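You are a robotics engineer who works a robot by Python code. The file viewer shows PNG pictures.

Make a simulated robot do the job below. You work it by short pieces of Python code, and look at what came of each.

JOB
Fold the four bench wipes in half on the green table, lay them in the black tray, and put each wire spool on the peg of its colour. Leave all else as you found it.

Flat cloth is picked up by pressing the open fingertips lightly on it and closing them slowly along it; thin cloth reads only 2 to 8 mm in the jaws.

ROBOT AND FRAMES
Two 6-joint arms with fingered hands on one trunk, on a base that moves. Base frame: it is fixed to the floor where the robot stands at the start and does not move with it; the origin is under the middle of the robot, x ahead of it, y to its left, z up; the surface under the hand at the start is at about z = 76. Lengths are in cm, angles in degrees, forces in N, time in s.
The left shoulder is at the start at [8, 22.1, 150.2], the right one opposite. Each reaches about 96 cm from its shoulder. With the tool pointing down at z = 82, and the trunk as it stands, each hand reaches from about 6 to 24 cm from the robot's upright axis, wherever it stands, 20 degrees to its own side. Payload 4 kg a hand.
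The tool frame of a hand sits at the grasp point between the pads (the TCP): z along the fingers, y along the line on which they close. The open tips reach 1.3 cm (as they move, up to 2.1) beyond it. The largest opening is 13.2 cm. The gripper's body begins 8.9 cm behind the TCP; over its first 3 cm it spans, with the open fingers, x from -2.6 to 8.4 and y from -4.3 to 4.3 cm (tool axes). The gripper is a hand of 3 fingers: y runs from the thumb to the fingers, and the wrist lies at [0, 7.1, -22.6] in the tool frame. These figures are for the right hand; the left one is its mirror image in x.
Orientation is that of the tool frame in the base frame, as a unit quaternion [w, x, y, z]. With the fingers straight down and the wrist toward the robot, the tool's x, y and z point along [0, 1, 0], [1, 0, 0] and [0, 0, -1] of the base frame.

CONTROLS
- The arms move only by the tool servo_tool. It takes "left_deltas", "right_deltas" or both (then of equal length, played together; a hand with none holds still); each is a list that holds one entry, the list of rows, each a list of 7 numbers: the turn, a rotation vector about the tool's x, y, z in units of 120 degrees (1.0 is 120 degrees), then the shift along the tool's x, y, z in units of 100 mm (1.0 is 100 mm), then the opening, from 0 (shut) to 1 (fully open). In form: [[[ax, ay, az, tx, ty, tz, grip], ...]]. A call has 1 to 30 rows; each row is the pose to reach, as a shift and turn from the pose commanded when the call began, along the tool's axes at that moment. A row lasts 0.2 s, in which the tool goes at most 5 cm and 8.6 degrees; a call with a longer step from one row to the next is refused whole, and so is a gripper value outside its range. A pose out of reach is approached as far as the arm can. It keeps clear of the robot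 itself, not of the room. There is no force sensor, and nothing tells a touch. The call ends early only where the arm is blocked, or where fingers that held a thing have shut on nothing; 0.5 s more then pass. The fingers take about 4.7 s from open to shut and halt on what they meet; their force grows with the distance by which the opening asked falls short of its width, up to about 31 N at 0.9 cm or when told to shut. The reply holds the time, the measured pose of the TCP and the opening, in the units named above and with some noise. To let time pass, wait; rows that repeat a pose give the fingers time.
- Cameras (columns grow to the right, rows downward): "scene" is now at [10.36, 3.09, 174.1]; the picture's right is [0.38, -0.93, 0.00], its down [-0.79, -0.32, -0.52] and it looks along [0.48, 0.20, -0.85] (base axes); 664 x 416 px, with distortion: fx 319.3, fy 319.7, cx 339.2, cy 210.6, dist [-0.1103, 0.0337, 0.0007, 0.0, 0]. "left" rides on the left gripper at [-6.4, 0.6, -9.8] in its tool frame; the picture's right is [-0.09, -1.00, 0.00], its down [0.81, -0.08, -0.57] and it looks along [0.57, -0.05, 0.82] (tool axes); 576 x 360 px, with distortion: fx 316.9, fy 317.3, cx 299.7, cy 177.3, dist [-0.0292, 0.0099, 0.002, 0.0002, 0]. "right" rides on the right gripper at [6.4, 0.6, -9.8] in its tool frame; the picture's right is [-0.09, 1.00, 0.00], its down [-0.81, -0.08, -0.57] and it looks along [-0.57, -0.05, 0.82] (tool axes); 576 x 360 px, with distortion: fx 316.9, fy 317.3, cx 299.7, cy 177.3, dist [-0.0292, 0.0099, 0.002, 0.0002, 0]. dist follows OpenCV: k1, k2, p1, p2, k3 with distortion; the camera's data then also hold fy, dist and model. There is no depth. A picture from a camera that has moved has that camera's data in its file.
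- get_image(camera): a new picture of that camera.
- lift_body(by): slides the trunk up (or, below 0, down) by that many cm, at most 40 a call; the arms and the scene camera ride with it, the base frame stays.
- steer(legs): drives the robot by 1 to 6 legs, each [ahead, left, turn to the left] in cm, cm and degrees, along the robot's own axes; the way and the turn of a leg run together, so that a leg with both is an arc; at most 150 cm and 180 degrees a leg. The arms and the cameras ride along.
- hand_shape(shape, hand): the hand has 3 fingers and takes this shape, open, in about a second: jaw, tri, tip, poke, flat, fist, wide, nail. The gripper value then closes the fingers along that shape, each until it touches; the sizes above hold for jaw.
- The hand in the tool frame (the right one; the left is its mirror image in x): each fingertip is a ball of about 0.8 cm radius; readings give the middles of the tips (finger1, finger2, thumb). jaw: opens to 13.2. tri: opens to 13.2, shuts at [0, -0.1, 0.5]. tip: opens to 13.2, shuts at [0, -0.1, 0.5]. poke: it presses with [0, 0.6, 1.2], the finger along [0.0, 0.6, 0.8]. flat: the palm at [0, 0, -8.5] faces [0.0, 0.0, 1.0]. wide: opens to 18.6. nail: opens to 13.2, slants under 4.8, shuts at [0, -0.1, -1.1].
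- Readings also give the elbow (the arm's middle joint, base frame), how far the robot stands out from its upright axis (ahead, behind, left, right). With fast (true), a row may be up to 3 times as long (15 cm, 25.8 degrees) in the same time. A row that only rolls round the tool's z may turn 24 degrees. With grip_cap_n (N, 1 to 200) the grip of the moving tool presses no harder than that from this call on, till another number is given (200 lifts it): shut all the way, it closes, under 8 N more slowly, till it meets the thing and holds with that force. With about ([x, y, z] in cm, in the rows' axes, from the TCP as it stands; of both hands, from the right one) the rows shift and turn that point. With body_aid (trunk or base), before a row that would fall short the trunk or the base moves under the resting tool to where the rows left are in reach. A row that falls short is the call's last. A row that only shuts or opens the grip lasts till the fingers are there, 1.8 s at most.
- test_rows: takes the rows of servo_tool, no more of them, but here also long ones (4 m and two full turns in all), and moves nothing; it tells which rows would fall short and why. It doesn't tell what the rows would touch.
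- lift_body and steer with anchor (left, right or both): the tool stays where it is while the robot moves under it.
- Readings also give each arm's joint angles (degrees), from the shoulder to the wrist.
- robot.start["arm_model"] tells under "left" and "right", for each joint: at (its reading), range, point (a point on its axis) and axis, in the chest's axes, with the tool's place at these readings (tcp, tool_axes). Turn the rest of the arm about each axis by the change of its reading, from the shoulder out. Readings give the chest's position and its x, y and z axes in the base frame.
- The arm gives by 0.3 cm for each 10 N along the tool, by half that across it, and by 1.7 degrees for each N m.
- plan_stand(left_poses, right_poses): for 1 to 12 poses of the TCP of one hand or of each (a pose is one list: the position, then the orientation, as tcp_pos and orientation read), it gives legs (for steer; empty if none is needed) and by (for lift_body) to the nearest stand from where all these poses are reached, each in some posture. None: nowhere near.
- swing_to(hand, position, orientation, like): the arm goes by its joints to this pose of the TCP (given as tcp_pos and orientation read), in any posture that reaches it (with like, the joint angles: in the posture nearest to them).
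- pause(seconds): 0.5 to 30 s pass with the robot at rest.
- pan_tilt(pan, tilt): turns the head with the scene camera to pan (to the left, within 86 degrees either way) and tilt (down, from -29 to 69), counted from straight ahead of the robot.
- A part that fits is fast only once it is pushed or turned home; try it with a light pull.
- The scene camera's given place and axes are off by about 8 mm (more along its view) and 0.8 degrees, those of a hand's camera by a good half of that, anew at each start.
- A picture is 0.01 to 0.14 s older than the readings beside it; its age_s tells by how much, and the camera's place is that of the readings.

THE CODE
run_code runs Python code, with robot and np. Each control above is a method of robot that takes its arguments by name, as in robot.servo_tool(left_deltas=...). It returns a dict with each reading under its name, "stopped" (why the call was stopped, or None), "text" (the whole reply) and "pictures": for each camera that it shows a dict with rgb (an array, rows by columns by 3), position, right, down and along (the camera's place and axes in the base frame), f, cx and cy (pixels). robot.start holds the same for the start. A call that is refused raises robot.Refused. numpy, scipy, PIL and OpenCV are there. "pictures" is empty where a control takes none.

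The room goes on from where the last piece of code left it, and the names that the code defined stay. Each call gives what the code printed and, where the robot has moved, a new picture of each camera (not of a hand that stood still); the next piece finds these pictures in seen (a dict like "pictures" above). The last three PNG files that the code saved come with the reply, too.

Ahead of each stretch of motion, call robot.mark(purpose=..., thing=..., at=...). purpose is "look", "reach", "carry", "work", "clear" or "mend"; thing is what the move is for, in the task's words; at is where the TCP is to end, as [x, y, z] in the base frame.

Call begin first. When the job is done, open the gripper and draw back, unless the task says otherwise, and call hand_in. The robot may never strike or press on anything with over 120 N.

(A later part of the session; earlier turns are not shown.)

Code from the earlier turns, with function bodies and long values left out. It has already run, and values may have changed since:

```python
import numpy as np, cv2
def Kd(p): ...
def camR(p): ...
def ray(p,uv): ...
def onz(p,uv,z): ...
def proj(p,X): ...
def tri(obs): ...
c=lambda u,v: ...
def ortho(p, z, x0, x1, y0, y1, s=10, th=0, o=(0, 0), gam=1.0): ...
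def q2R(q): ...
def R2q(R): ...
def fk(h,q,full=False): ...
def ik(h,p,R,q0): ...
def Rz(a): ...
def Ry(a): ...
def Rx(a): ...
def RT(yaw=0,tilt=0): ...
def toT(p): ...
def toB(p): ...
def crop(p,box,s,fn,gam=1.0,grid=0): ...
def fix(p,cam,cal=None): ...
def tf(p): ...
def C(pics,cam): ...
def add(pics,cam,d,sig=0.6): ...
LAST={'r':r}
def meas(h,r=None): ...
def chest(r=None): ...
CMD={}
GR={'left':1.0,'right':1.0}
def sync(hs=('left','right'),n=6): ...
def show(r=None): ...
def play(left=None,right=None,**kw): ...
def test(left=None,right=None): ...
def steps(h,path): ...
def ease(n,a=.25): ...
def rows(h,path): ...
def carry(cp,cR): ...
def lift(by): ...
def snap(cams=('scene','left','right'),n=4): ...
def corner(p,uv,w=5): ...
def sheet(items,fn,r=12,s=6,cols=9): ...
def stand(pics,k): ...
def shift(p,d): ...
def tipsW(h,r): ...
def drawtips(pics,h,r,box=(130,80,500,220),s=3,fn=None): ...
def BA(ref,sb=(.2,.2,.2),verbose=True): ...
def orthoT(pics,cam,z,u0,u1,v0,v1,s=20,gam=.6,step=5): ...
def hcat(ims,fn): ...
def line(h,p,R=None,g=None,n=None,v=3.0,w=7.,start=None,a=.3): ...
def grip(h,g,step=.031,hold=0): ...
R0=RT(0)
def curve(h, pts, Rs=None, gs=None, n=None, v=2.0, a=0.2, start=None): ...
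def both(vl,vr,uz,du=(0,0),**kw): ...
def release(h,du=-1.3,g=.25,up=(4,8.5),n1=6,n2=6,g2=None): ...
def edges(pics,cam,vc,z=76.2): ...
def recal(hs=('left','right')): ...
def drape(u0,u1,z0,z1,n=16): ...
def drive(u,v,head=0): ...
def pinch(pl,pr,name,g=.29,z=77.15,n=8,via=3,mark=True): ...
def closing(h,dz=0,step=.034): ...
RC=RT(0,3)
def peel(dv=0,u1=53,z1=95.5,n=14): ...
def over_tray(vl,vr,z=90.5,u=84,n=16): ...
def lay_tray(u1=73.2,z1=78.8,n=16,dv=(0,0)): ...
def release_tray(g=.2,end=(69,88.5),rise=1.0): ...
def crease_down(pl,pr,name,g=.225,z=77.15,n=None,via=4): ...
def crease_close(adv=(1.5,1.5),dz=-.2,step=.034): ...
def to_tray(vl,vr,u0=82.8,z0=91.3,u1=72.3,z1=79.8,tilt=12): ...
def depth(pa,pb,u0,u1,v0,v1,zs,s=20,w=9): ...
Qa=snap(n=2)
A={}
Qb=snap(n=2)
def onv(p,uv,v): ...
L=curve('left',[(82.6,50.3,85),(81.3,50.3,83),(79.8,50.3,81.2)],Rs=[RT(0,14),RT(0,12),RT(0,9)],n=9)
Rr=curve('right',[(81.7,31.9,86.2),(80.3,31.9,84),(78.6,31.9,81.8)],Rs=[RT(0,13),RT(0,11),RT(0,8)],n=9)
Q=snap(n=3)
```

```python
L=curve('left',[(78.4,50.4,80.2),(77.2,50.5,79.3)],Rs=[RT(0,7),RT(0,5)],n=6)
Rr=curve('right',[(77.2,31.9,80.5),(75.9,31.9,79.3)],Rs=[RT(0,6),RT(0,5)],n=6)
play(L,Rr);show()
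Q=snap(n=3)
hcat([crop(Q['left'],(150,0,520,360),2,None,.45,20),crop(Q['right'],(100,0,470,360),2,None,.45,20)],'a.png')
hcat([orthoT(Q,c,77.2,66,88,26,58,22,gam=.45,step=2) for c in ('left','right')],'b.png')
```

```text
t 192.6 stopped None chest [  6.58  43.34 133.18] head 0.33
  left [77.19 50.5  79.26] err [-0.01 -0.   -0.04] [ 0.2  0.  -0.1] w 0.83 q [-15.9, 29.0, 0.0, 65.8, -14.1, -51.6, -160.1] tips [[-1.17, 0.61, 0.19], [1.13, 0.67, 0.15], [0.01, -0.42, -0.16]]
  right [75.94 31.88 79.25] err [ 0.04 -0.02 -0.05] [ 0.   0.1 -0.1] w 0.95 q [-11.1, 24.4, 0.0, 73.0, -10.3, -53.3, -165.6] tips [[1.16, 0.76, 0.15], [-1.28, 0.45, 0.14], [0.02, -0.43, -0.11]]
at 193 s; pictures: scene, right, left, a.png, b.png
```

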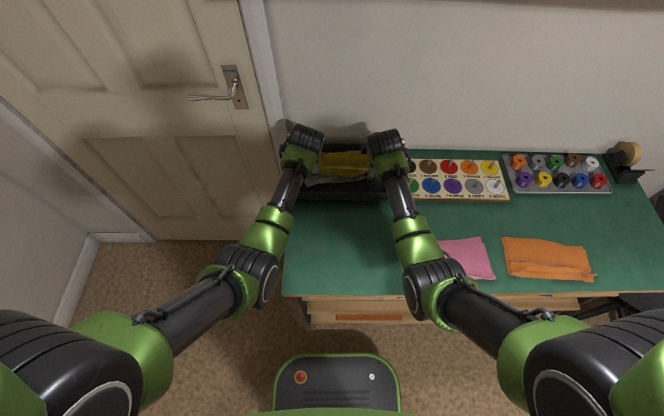

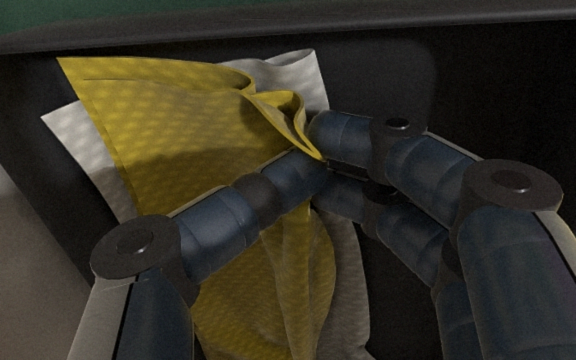

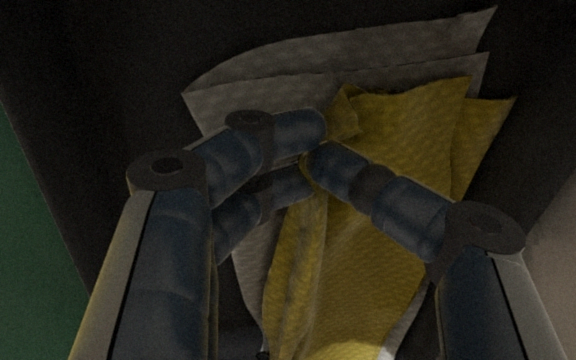

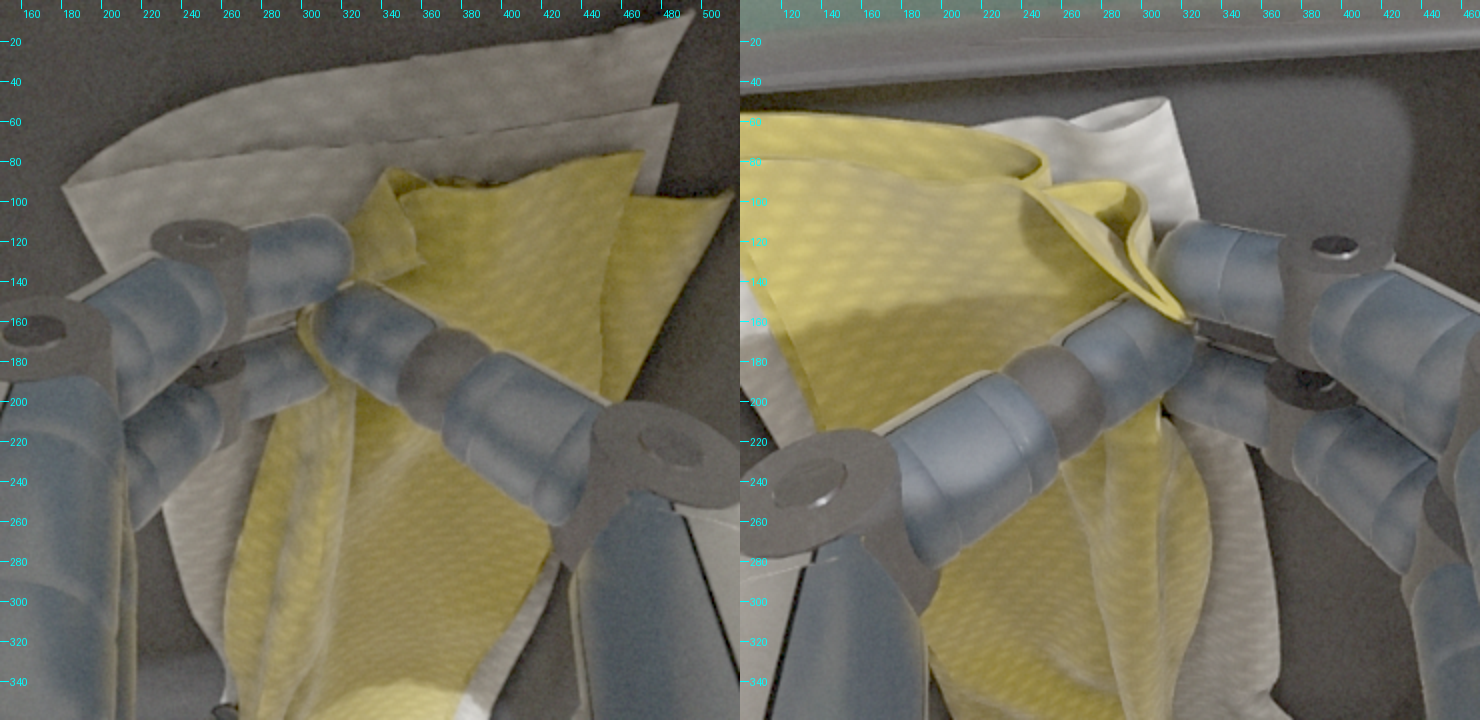

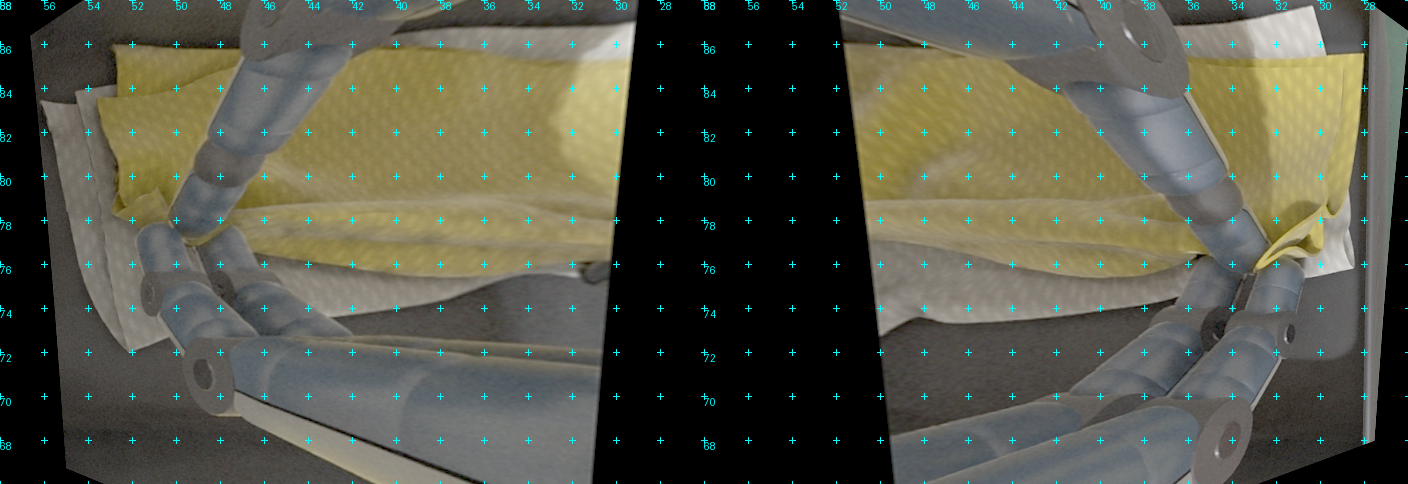

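```python
A={}
for h,du in (('left',0.),('right',-1.6)):
    p,R=CMD[h]
    a=line(h,p+[du,0,-.1],n=3)
    p=a[-1][0];n1=5;g=.2
    a+=[(p+np.array([-1.0,0,.7])*(i+1)/n1,R,g*(i+1)/n1) for i in range(n1)];a+=[a[-1]]
    A[h]=a+curve(h,[a[-1][0]+[-.6,0,1.6],(73,p[1],84.5)],Rs=[R,RC],gs=[g,.21],n=5,start=a[-1])
robot.mark(purpose="clear",thing="folded yellow bench wipe",at=list(toB([73,50.5,84.5])))
play(**A);show()
Q=snap(n=4)
hcat([crop(Q['left'],(180,0,576,360),2,None,.45,20),crop(Q['right'],(50,0,450,360),2,None,.45,20)],'a.png')
hcat([orthoT(Q,c,77.4,66,88,26,58,22,gam=.45,step=2) for c in ('left','right')],'b.png')
```

```text
t 195.9 stopped None chest [  6.54  43.35 133.18] head 0.33
  left [72.98 50.51 84.45] err [-0.02  0.01 -0.05] [ 0.1  0.  -0.1] w 2.63 q [-16.9, 24.0, 0.0, 82.8, -12.4, -65.4, -162.6] tips [[-1.22, 2.17, 0.54], [1.17, 2.17, 0.47], [0.0, -2.27, 0.36]]
  right [72.99 31.87 84.42] err [-0.01 -0.03 -0.08] [-0.  -0.2 -0.1] w 2.61 q [-11.6, 21.9, 0.0, 86.1, -9.1, -65.5, -167.4] tips [[1.22, 2.13, 0.52], [-1.2, 2.2, 0.58], [0.05, -2.33, 0.33]]
at 196 s; pictures: scene, right, left, a.png, b.png
```

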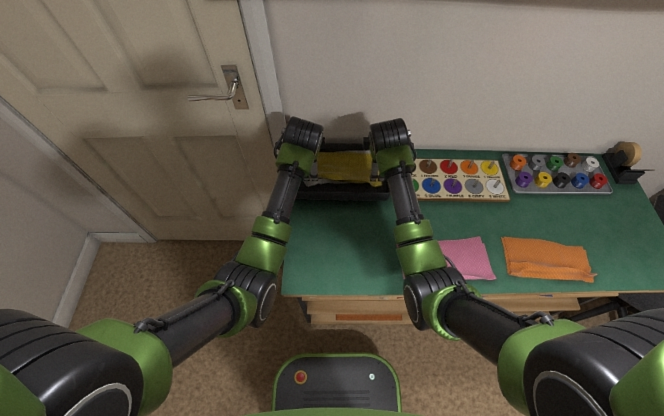

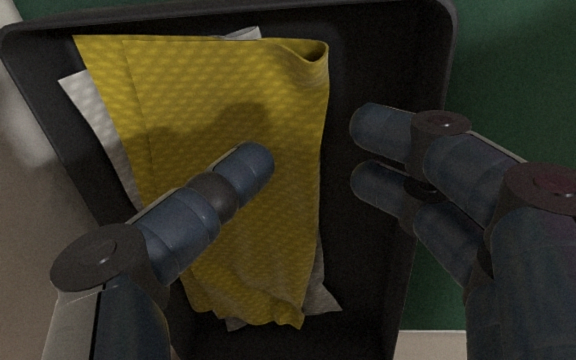

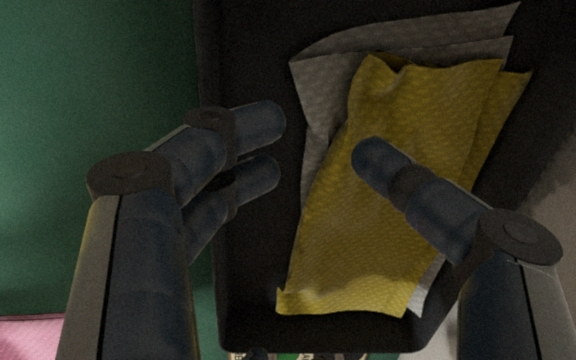

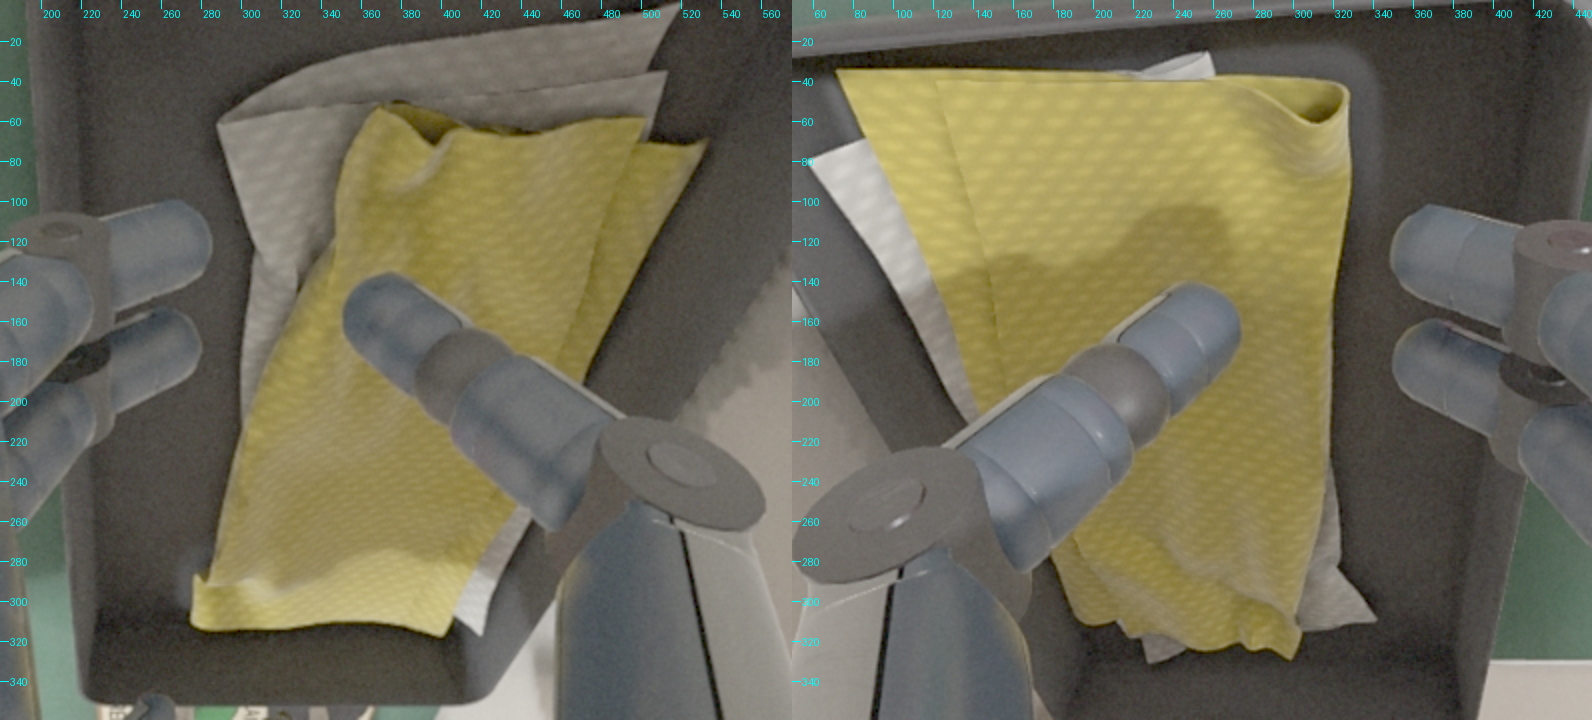

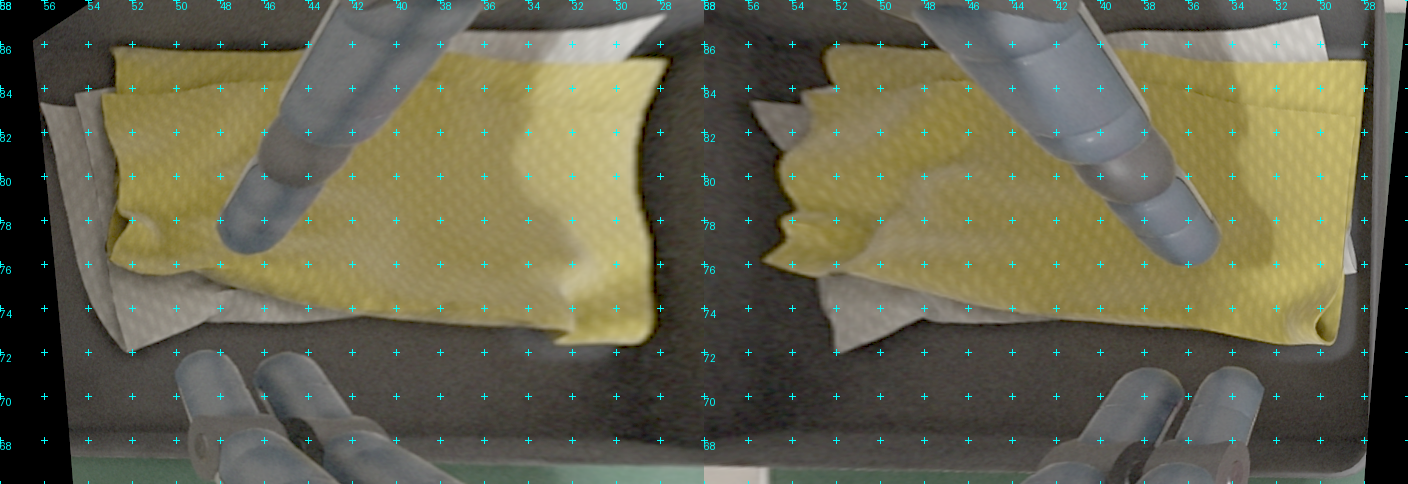

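```python
QT3=Q
robot.mark(purpose="reach",thing="folded pink bench wipe",at=list(toB([44.5,23,84])))
def retract(vl,vr,u=45,z=84.5,g=.215):
    A={h:curve(h,[(66,v,86),(u,v,z)],Rs=[RC,RC],gs=[g,g],n=11,a=.3) for h,v in (('left',vl),('right',vr))}
    play(**A)
retract(43.35+10,43.35-10,u=45.3)
drive(5.5,13.05);show()
Q=snap(n=3)
hcat([orthoT(Q,c,76.8,38,58,-3,29,22,gam=.6,step=2) for c in ('left','right')],'b.png')
```

```text
t 201.2 stopped None chest [  5.56  13.35 133.18] head 0.2
  left [44.56 23.18 84.46] err [ 0.    0.   -0.08] [0. 0. 0.] w 2.75 q [-28.2, -16.2, 0.0, 130.4, -19.3, -75.5, -154.0] tips [[-1.22, 2.23, 0.51], [1.17, 2.17, 0.47], [0.07, -2.3, 0.38]]
  right [44.59  3.16 84.39] err [ 0.    0.   -0.08] [0. 0. 0.] w 2.65 q [-27.7, -16.7, 0.0, 130.6, -19.5, -75.1, -153.6] tips [[1.15, 2.25, 0.42], [-1.2, 2.2, 0.58], [0.05, -2.33, 0.33]]
at 201 s; pictures: scene, right, left, b.png
```

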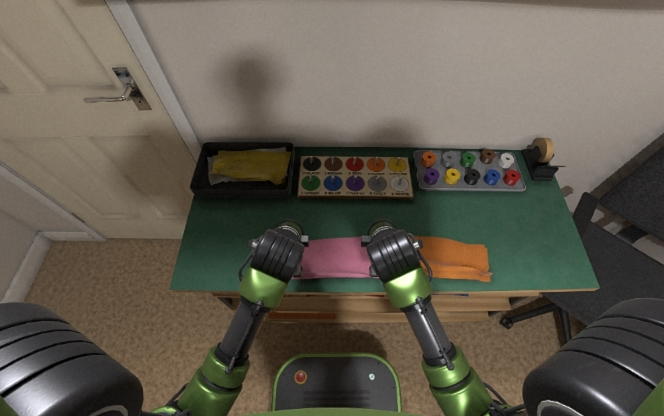

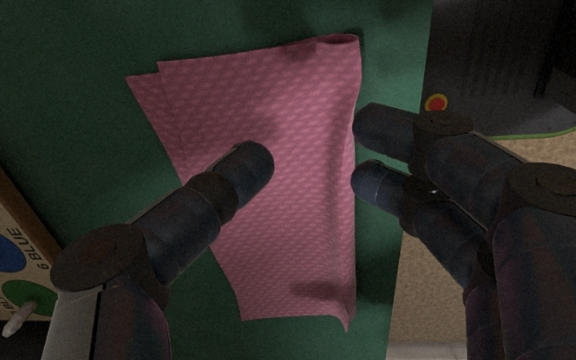

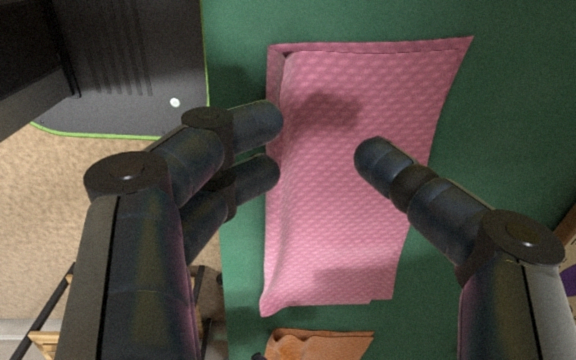

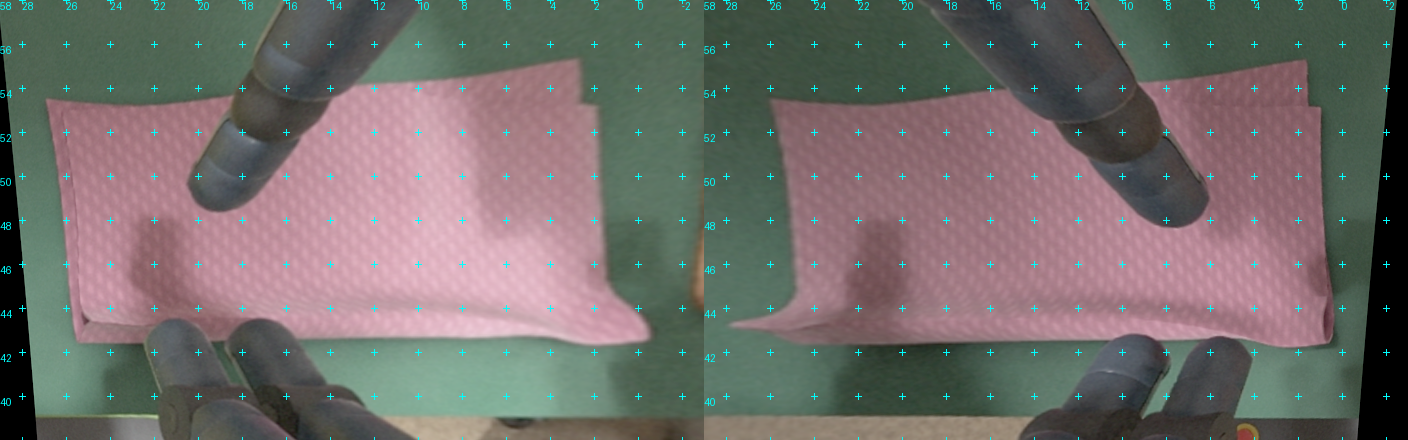

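```python
crease_down((45.1,22.9),(44.8,3.2),"folded pink bench wipe",g=.205,z=77.25,n=6,via=2.5)
crease_close((1.1,1.2),dz=-.15)
assert min(LAST['r']['left_width'],LAST['r']['right_width'])>.5
robot.mark(purpose="carry",thing="folded pink bench wipe",at=list(toB([55,22.9,95.5])))
peel(0,u1=55)
Q=snap(n=2)
hcat([crop(Q['left'],(180,0,480,360),2,None,.6,20),crop(Q['right'],(150,0,450,360),2,None,.55,20)],'a.png')
crop(Q['scene'],(285,170,400,255),10,'c.png',.6,10)
```

```text
t 202.9 stopped None chest [  5.28  13.02 133.22] head 0.2
  left [42.77 22.69 77.51] err [-0.12 -0.21  0.26] [ 0.1  0.  -0.3] w 2.83 q [-30.5, -20.6, 0.0, 121.7, -22.3, -64.0, -146.9] tips [[-1.22, 2.23, 0.51], [1.28, 2.07, 0.5], [0.07, -2.3, 0.38]]
  right [42.45  3.   77.57] err [-0.14 -0.2   0.32] [ 0.1 -0.1 -0.2] w 2.74 q [-29.9, -21.6, 0.0, 122.5, -22.5, -63.8, -146.5] tips [[1.21, 2.07, 0.55], [-1.14, 2.11, 0.51], [0.05, -2.33, 0.33]]
t 204.7 stopped None chest [  5.3   13.04 133.19] head 0.2
  left [43.81 22.68 77.17] err [-0.19 -0.22  0.07] [ 0.1 -0.1 -0.3] w 1.04 q [-29.4, -19.2, 0.0, 120.2, -21.7, -63.5, -148.0] tips [[-1.19, 0.72, 0.19], [1.24, 0.83, 0.19], [0.0, -0.27, -0.15]]
  right [43.6   3.02 77.26] err [-0.2  -0.18  0.16] [ 0.1 -0.2 -0.3] w 0.85 q [-28.6, -20.1, 0.0, 120.9, -21.8, -63.3, -147.7] tips [[1.23, 0.39, 0.08], [-1.21, 0.75, 0.33], [-0.01, 0.05, -0.26]]
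t 208.1 stopped None chest [  5.66  13.03 133.18] head 0.2
  left [55.   22.67 95.48] err [-0.   -0.23 -0.02] [ 0.1  0.  -0.2] w 1.03 q [-20.8, 7.2, 0.0, 127.4, -13.8, -93.2, -165.7] tips [[-1.19, 0.72, 0.19], [1.24, 0.67, 0.24], [0.01, -0.31, -0.11]]
  right [54.96  2.99 95.41] err [-0.04 -0.21 -0.09] [ 0.1 -0.1 -0.2] w 0.61 q [-19.9, 6.6, 0.0, 128.0, -13.8, -93.0, -165.7] tips [[1.26, 0.28, 0.1], [-1.27, 0.63, 0.33], [-0.01, 0.05, -0.26]]
at 208 s; pictures: scene, right, left, a.png, c.png
```

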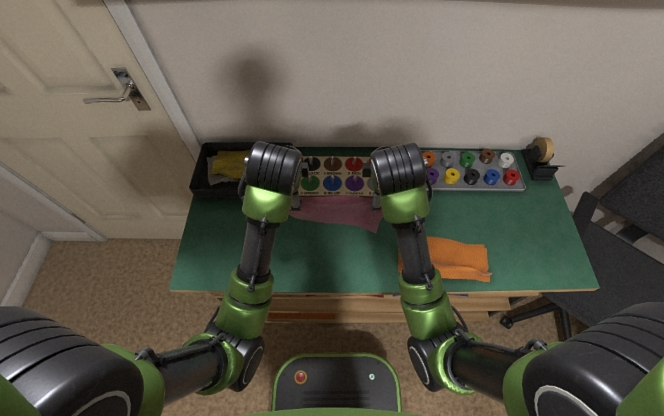

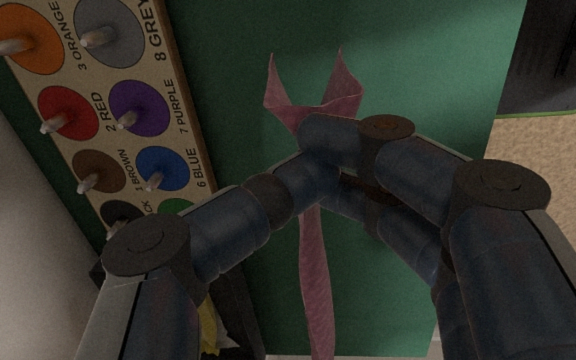

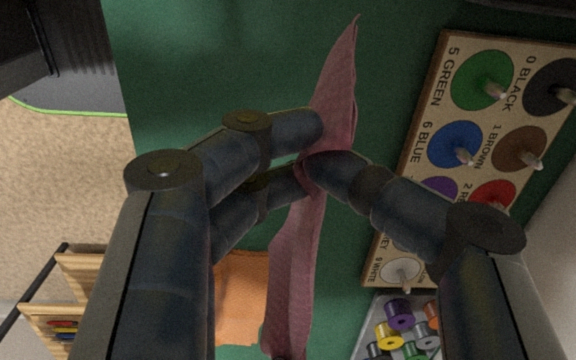

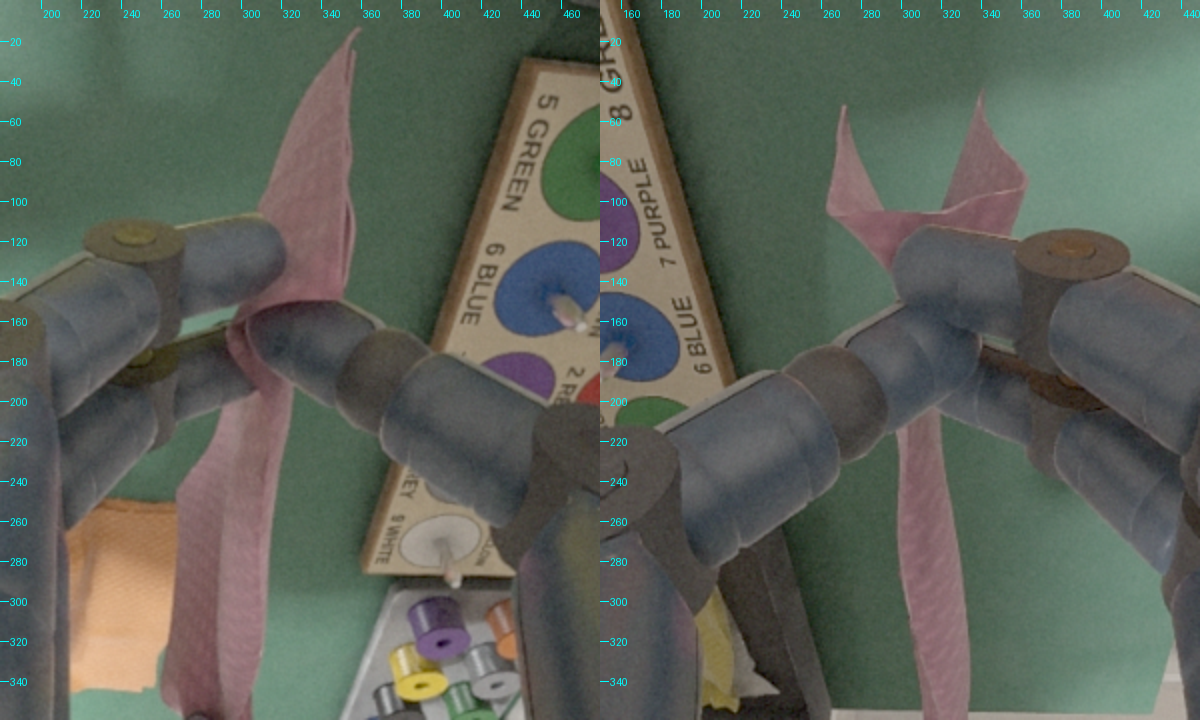

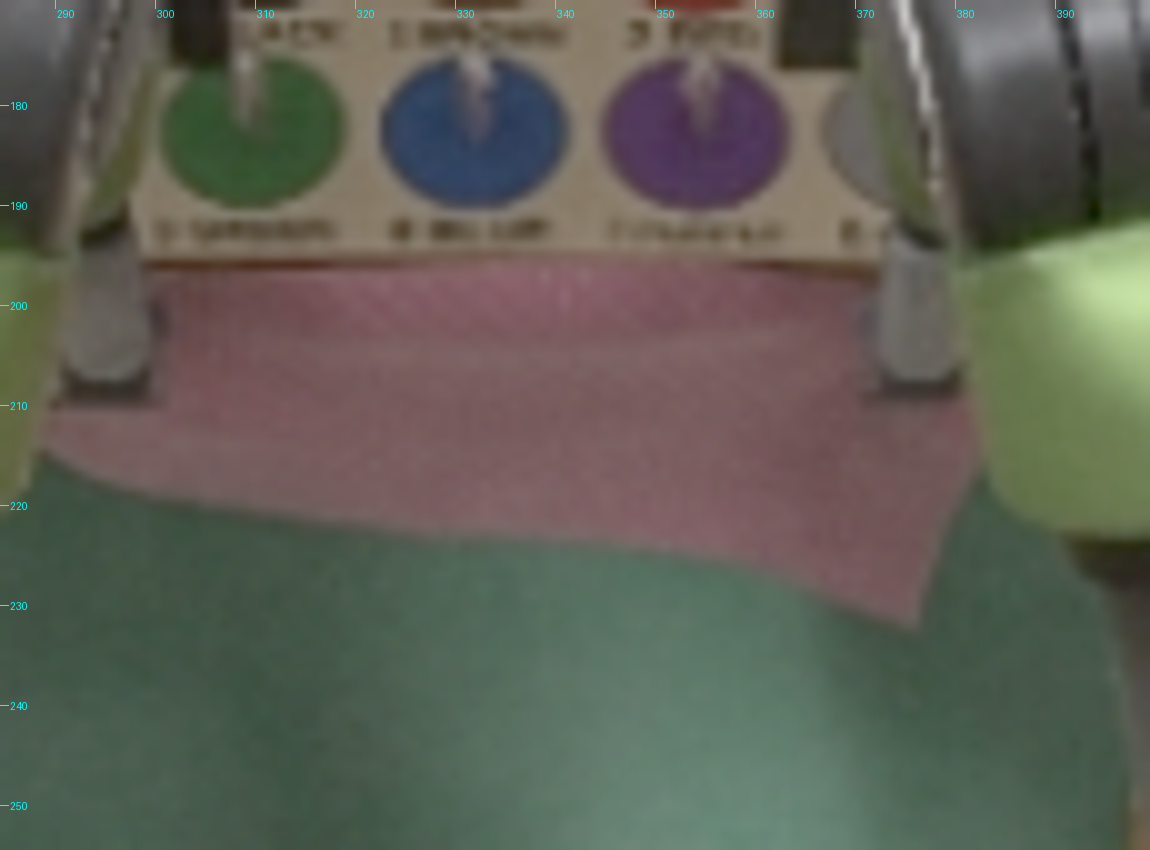

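```python
print('near right',tri([(C(Q,'scene'),(376,232.3)),(C(Q,'right'),(340,44))]))
print('near left',tri([(C(Q,'scene'),(288.5,214.5)),(C(Q,'left'),(359,13))]))
for v in (1.5,2,2.5): print(onv(C(Q,'right'),(271,51),v))
robot.mark(purpose="carry",thing="folded pink bench wipe",at=list(toB([83,52,92])))
drive(6.5,42.2);show()
A={}
for h,v,z in (('left',51.8,90.3),('right',32.1,92.3)):
    A[h]=curve(h,[(72,v,95.7),(81.8,v,95),(83.2,v,z)],Rs=[RT(0,7),RT(0,12),RT(0,12)],n=15,a=.3)
test(**A);play(**A);show()
Q=snap(n=3)
hcat([crop(Q['left'],(150,0,450,360),2,None,.45,20),crop(Q['right'],(170,0,470,360),2,None,.45,20)],'a.png')
crop(Q['scene'],(285,115,400,205),10,'c.png',.5,10)
```

```text
near right (array([53.49,  2.19, 81.48]), [0.016294162810923763, 0.016294162810927885])
near left (array([59.07, 26.11, 81.23]), [0.03253108322458243, 0.03253108322460274])
[57.76  1.5  84.83]
[58.13  2.   82.66]
[58.51  2.5  80.48]
t 210.6 stopped None chest [  6.63  42.13 133.18] head -0.07
  left [56.02 51.59 95.48] err [ 0.    0.   -0.08] [0. 0. 0.] w 1.03 q [-20.8, 7.1, 0.0, 127.4, -13.8, -93.2, -165.7] tips [[-1.19, 0.72, 0.19], [1.24, 0.67, 0.24], [0.01, -0.31, -0.11]]
  right [55.88 31.92 95.37] err [ 0.    0.   -0.08] [0. 0. 0.] w 0.61 q [-19.9, 6.5, 0.0, 128.0, -13.8, -93.0, -165.7] tips [[1.26, 0.28, 0.1], [-1.27, 0.63, 0.33], [-0.01, 0.05, -0.26]]
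every row is in reach
left fingertips at the last pose, as now bent (base frame): [[29.1, 93.7, 89.9], [30.6, 91.9, 89.9], [30.6, 93.4, 90.4]]
right fingertips at the last pose, as now bent (base frame): [[43.6, 77.0, 92.1], [41.9, 78.7, 91.9], [43.0, 78.1, 92.6]]
t 214.8 stopped None chest [  6.82  42.39 133.18] head -0.07
  left [83.25 51.93 90.19] err [ 0.05  0.13 -0.11] [ 0.1  0.1 -0.3] w 1.01 q [-12.4, 34.7, 0.0, 72.5, -11.7, -56.4, -166.0] tips [[-1.19, 0.72, 0.19], [1.24, 0.67, 0.24], [0.01, -0.31, -0.11]]
  right [83.2  32.27 92.24] err [-0.    0.17 -0.06] [-0.3 -0.1 -0.1] w 0.61 q [-12.1, 35.2, 0.0, 75.1, -11.4, -59.2, -166.8] tips [[1.26, 0.28, 0.1], [-1.27, 0.63, 0.33], [-0.01, 0.05, -0.26]]
at 215 s; pictures: scene, right, left, a.png, c.png
```

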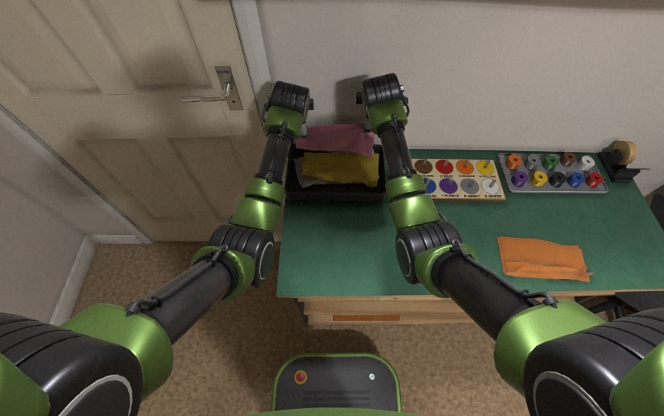

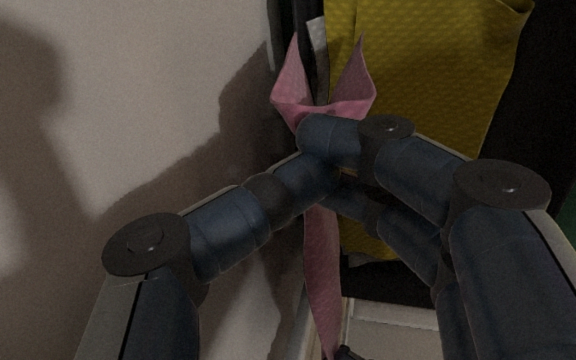

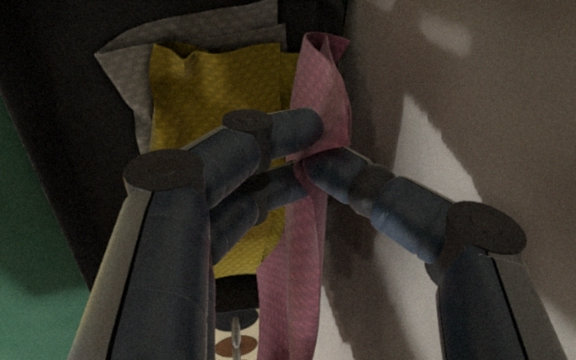

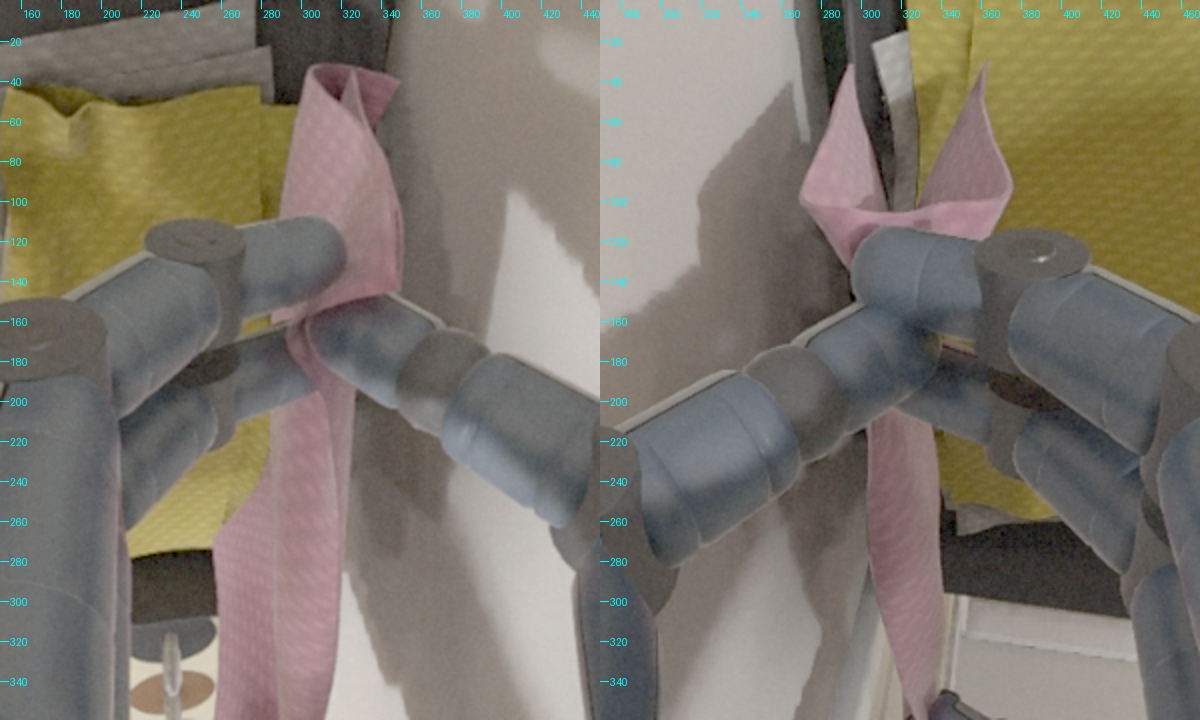

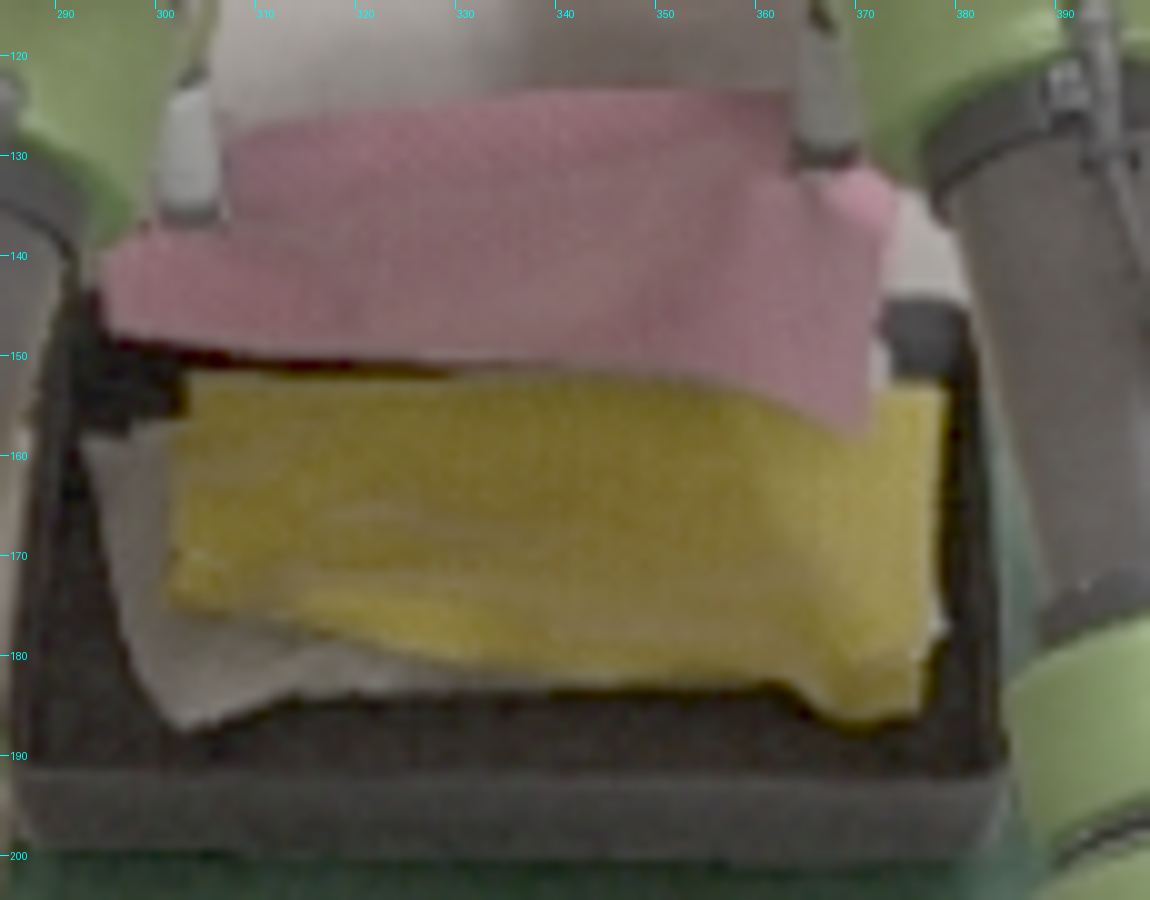

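```python
recal()
Rs=[RT(0,10),RT(0,7),RT(0,4),RT(0,1)]
L=curve('left',[(80.5,51.6,89.3),(77.3,51.5,86.6),(74.3,51.5,83),(72.3,51.5,80.3)],Rs=Rs,n=15)
Rr=curve('right',[(81.6,31.9,91),(78.5,31.8,87.8),(75,31.8,83.8),(72.3,31.8,80.3)],Rs=Rs,n=15)
play(L,Rr);show()
Q=snap(n=3)
hcat([orthoT(Q,c,77.8,66,88,26,58,22,gam=.45,step=2) for c in ('left','right')],'b.png')
```

```text
t 218.4 stopped None chest [  6.73  42.39 133.18] head -0.07
  left [72.22 51.53 80.21] err [-0.08  0.03 -0.09] [ 0.1  0.  -0.3] w 1.01 q [-14.4, 21.8, 0.0, 79.6, -10.7, -61.5, -164.1] tips [[-1.19, 0.72, 0.19], [1.24, 0.67, 0.24], [0.01, -0.31, -0.11]]
  right [72.3  31.72 80.3 ] err [ 0.   -0.08  0.  ] [-0.2 -0.2 -0.1] w 0.59 q [-13.0, 21.4, 0.0, 80.4, -9.8, -61.5, -165.6] tips [[1.26, 0.28, 0.1], [-1.27, 0.63, 0.33], [-0.01, 0.05, -0.26]]
at 218 s; pictures: scene, right, left, b.png
```

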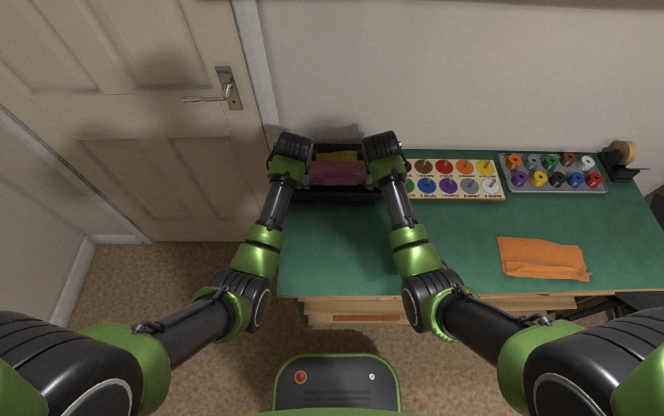

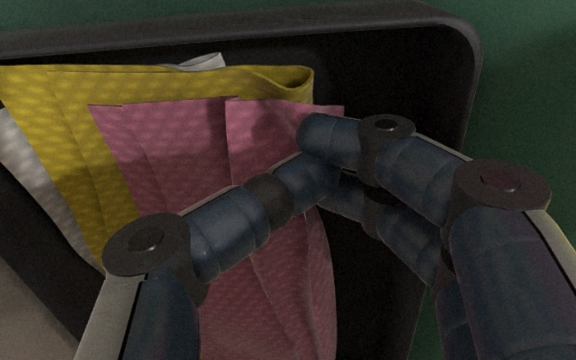

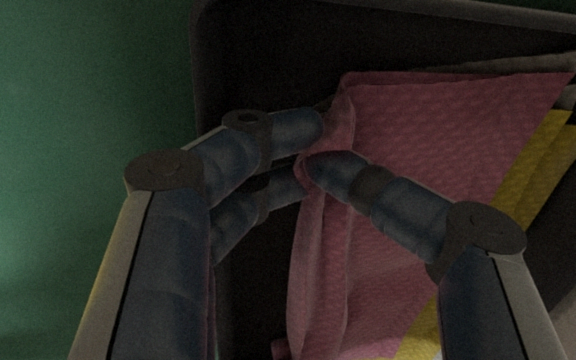

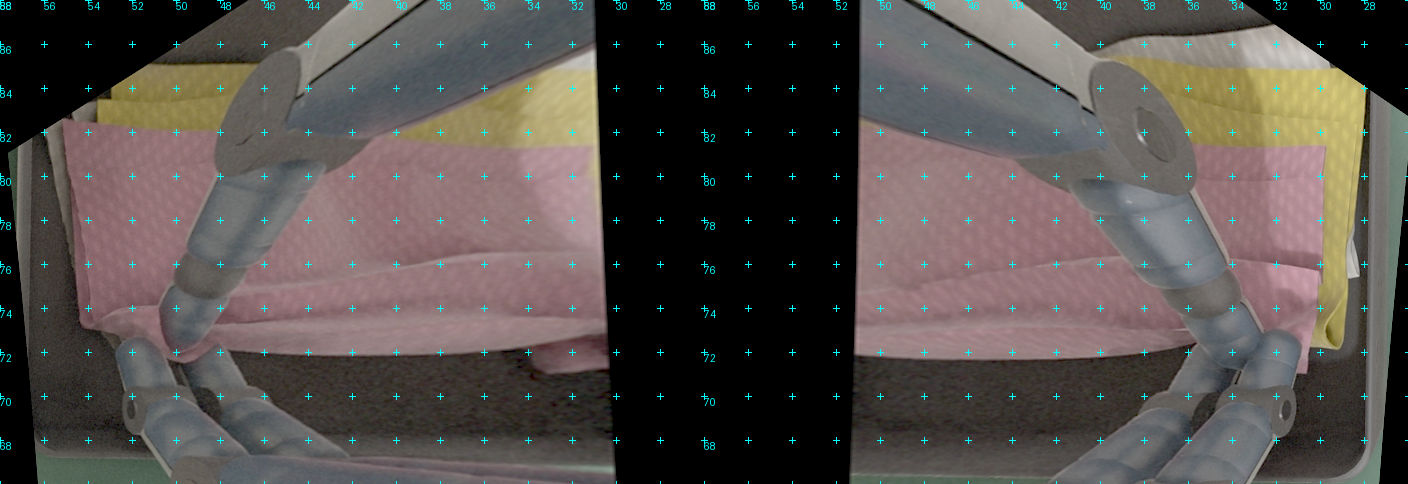

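```python
A={}
for h,d in (('left',[0,0,0]),('right',[-1.7,0,.5])):
    p,R=CMD[h]
    a=line(h,p+d,n=4)
    p=a[-1][0];n1=5;g=.17
    a+=[(p+np.array([0.1,0,.9])*(i+1)/n1,R,g*(i+1)/n1) for i in range(n1)];a+=[a[-1]]
    A[h]=a+curve(h,[a[-1][0]+[-.8,0,1.6],(69,p[1],86.5)],Rs=[R,RC],gs=[g,.21],n=5,start=a[-1])
robot.mark(purpose="clear",thing="folded pink bench wipe",at=list(toB([69,51.5,86.5])))
play(**A);show()
Q=snap(n=4)
hcat([orthoT(Q,c,77.8,66,88,26,58,22,gam=.45,step=2) for c in ('left','right')],'b.png')
```

```text
t 222.1 stopped None chest [  6.72  42.39 133.18] head -0.07
  left [68.92 51.51 86.39] err [-0.08  0.01 -0.11] [ 0.  -0.  -0.2] w 2.7 q [-15.6, 17.4, 0.0, 96.0, -11.2, -71.6, -165.0] tips [[-1.26, 2.22, 0.49], [1.21, 2.15, 0.44], [-0.12, -2.23, 0.43]]
  right [68.97 31.74 86.49] err [-0.03 -0.06 -0.01] [-0.2 -0.  -0.1] w 2.79 q [-14.1, 17.2, 0.0, 96.6, -10.2, -71.8, -166.5] tips [[1.27, 2.14, 0.57], [-1.21, 2.21, 0.44], [-0.04, -2.33, 0.4]]
at 222 s; pictures: scene, right, left, b.png
```

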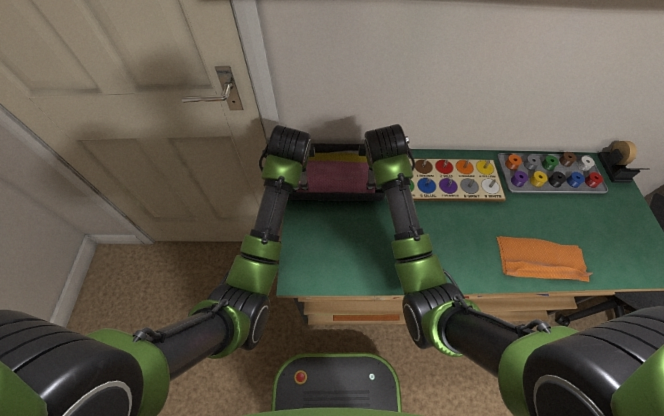

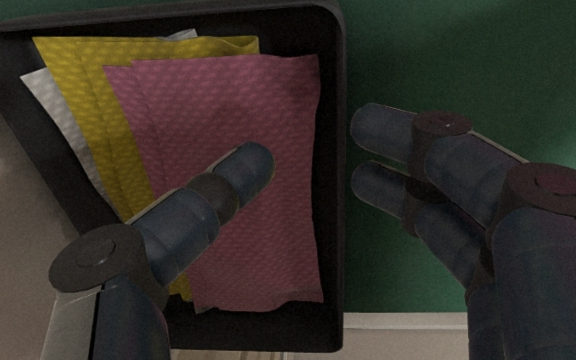

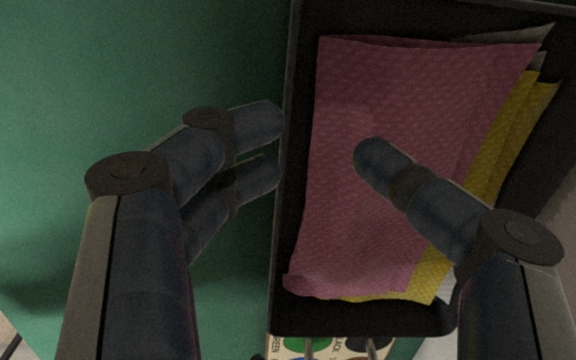

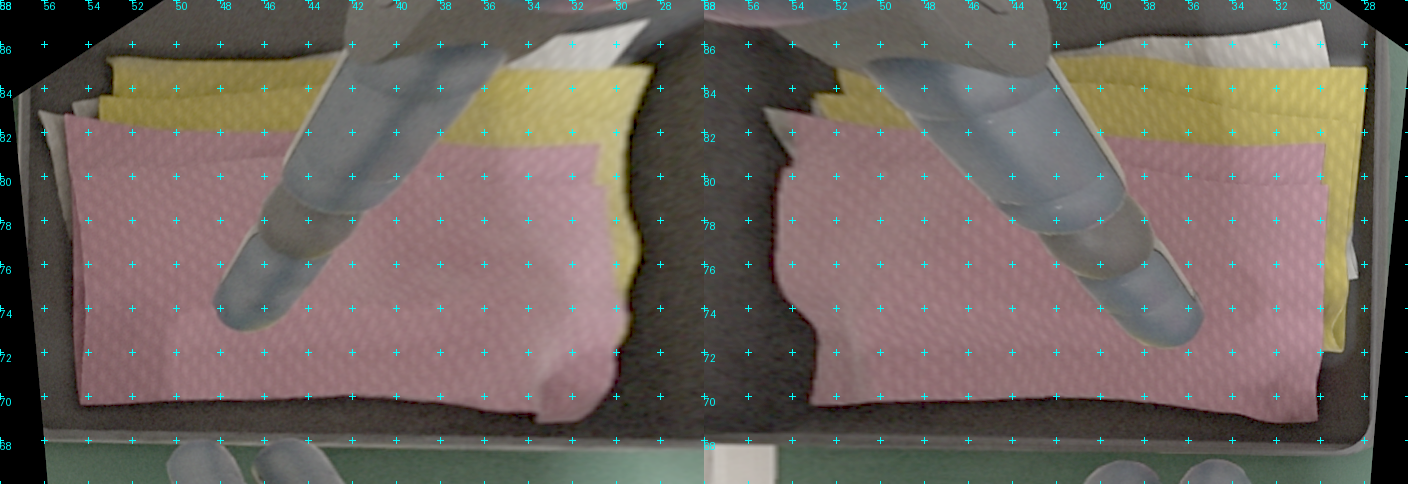

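```python
QT4=Q
robot.mark(purpose="reach",thing="folded orange bench wipe",at=list(toB([44.5,-6.5,84])))
A={h:line(h,(45.8,v,84.5),RC,.215,n=10) for h,v in (('left',52.2),('right',32.6))}
play(**A)
drive(5.5,-16.3);show()
Q=snap(n=3)
hcat([orthoT(Q,c,76.8,38,58,-32,0,22,gam=.6,step=2) for c in ('left','right')],'b.png')
```

```text
t 228.2 stopped None chest [  5.56 -16.82 133.18] head -0.07
  left [44.83 -6.91 84.45] err [ 0.    0.   -0.08] [0. 0. 0.] w 2.83 q [-27.8, -16.1, 0.0, 130.3, -19.2, -75.2, -154.0] tips [[-1.26, 2.22, 0.49], [1.18, 2.21, 0.57], [-0.01, -2.46, 0.38]]
  right [ 44.87 -26.65  84.46] err [ 0.    0.   -0.08] [0. 0. 0.] w 2.92 q [-28.1, -15.8, 0.0, 130.0, -19.4, -75.7, -153.8] tips [[1.17, 2.15, 0.4], [-1.21, 2.21, 0.44], [-0.04, -2.33, 0.4]]
at 228 s; pictures: scene, right, left, b.png
```

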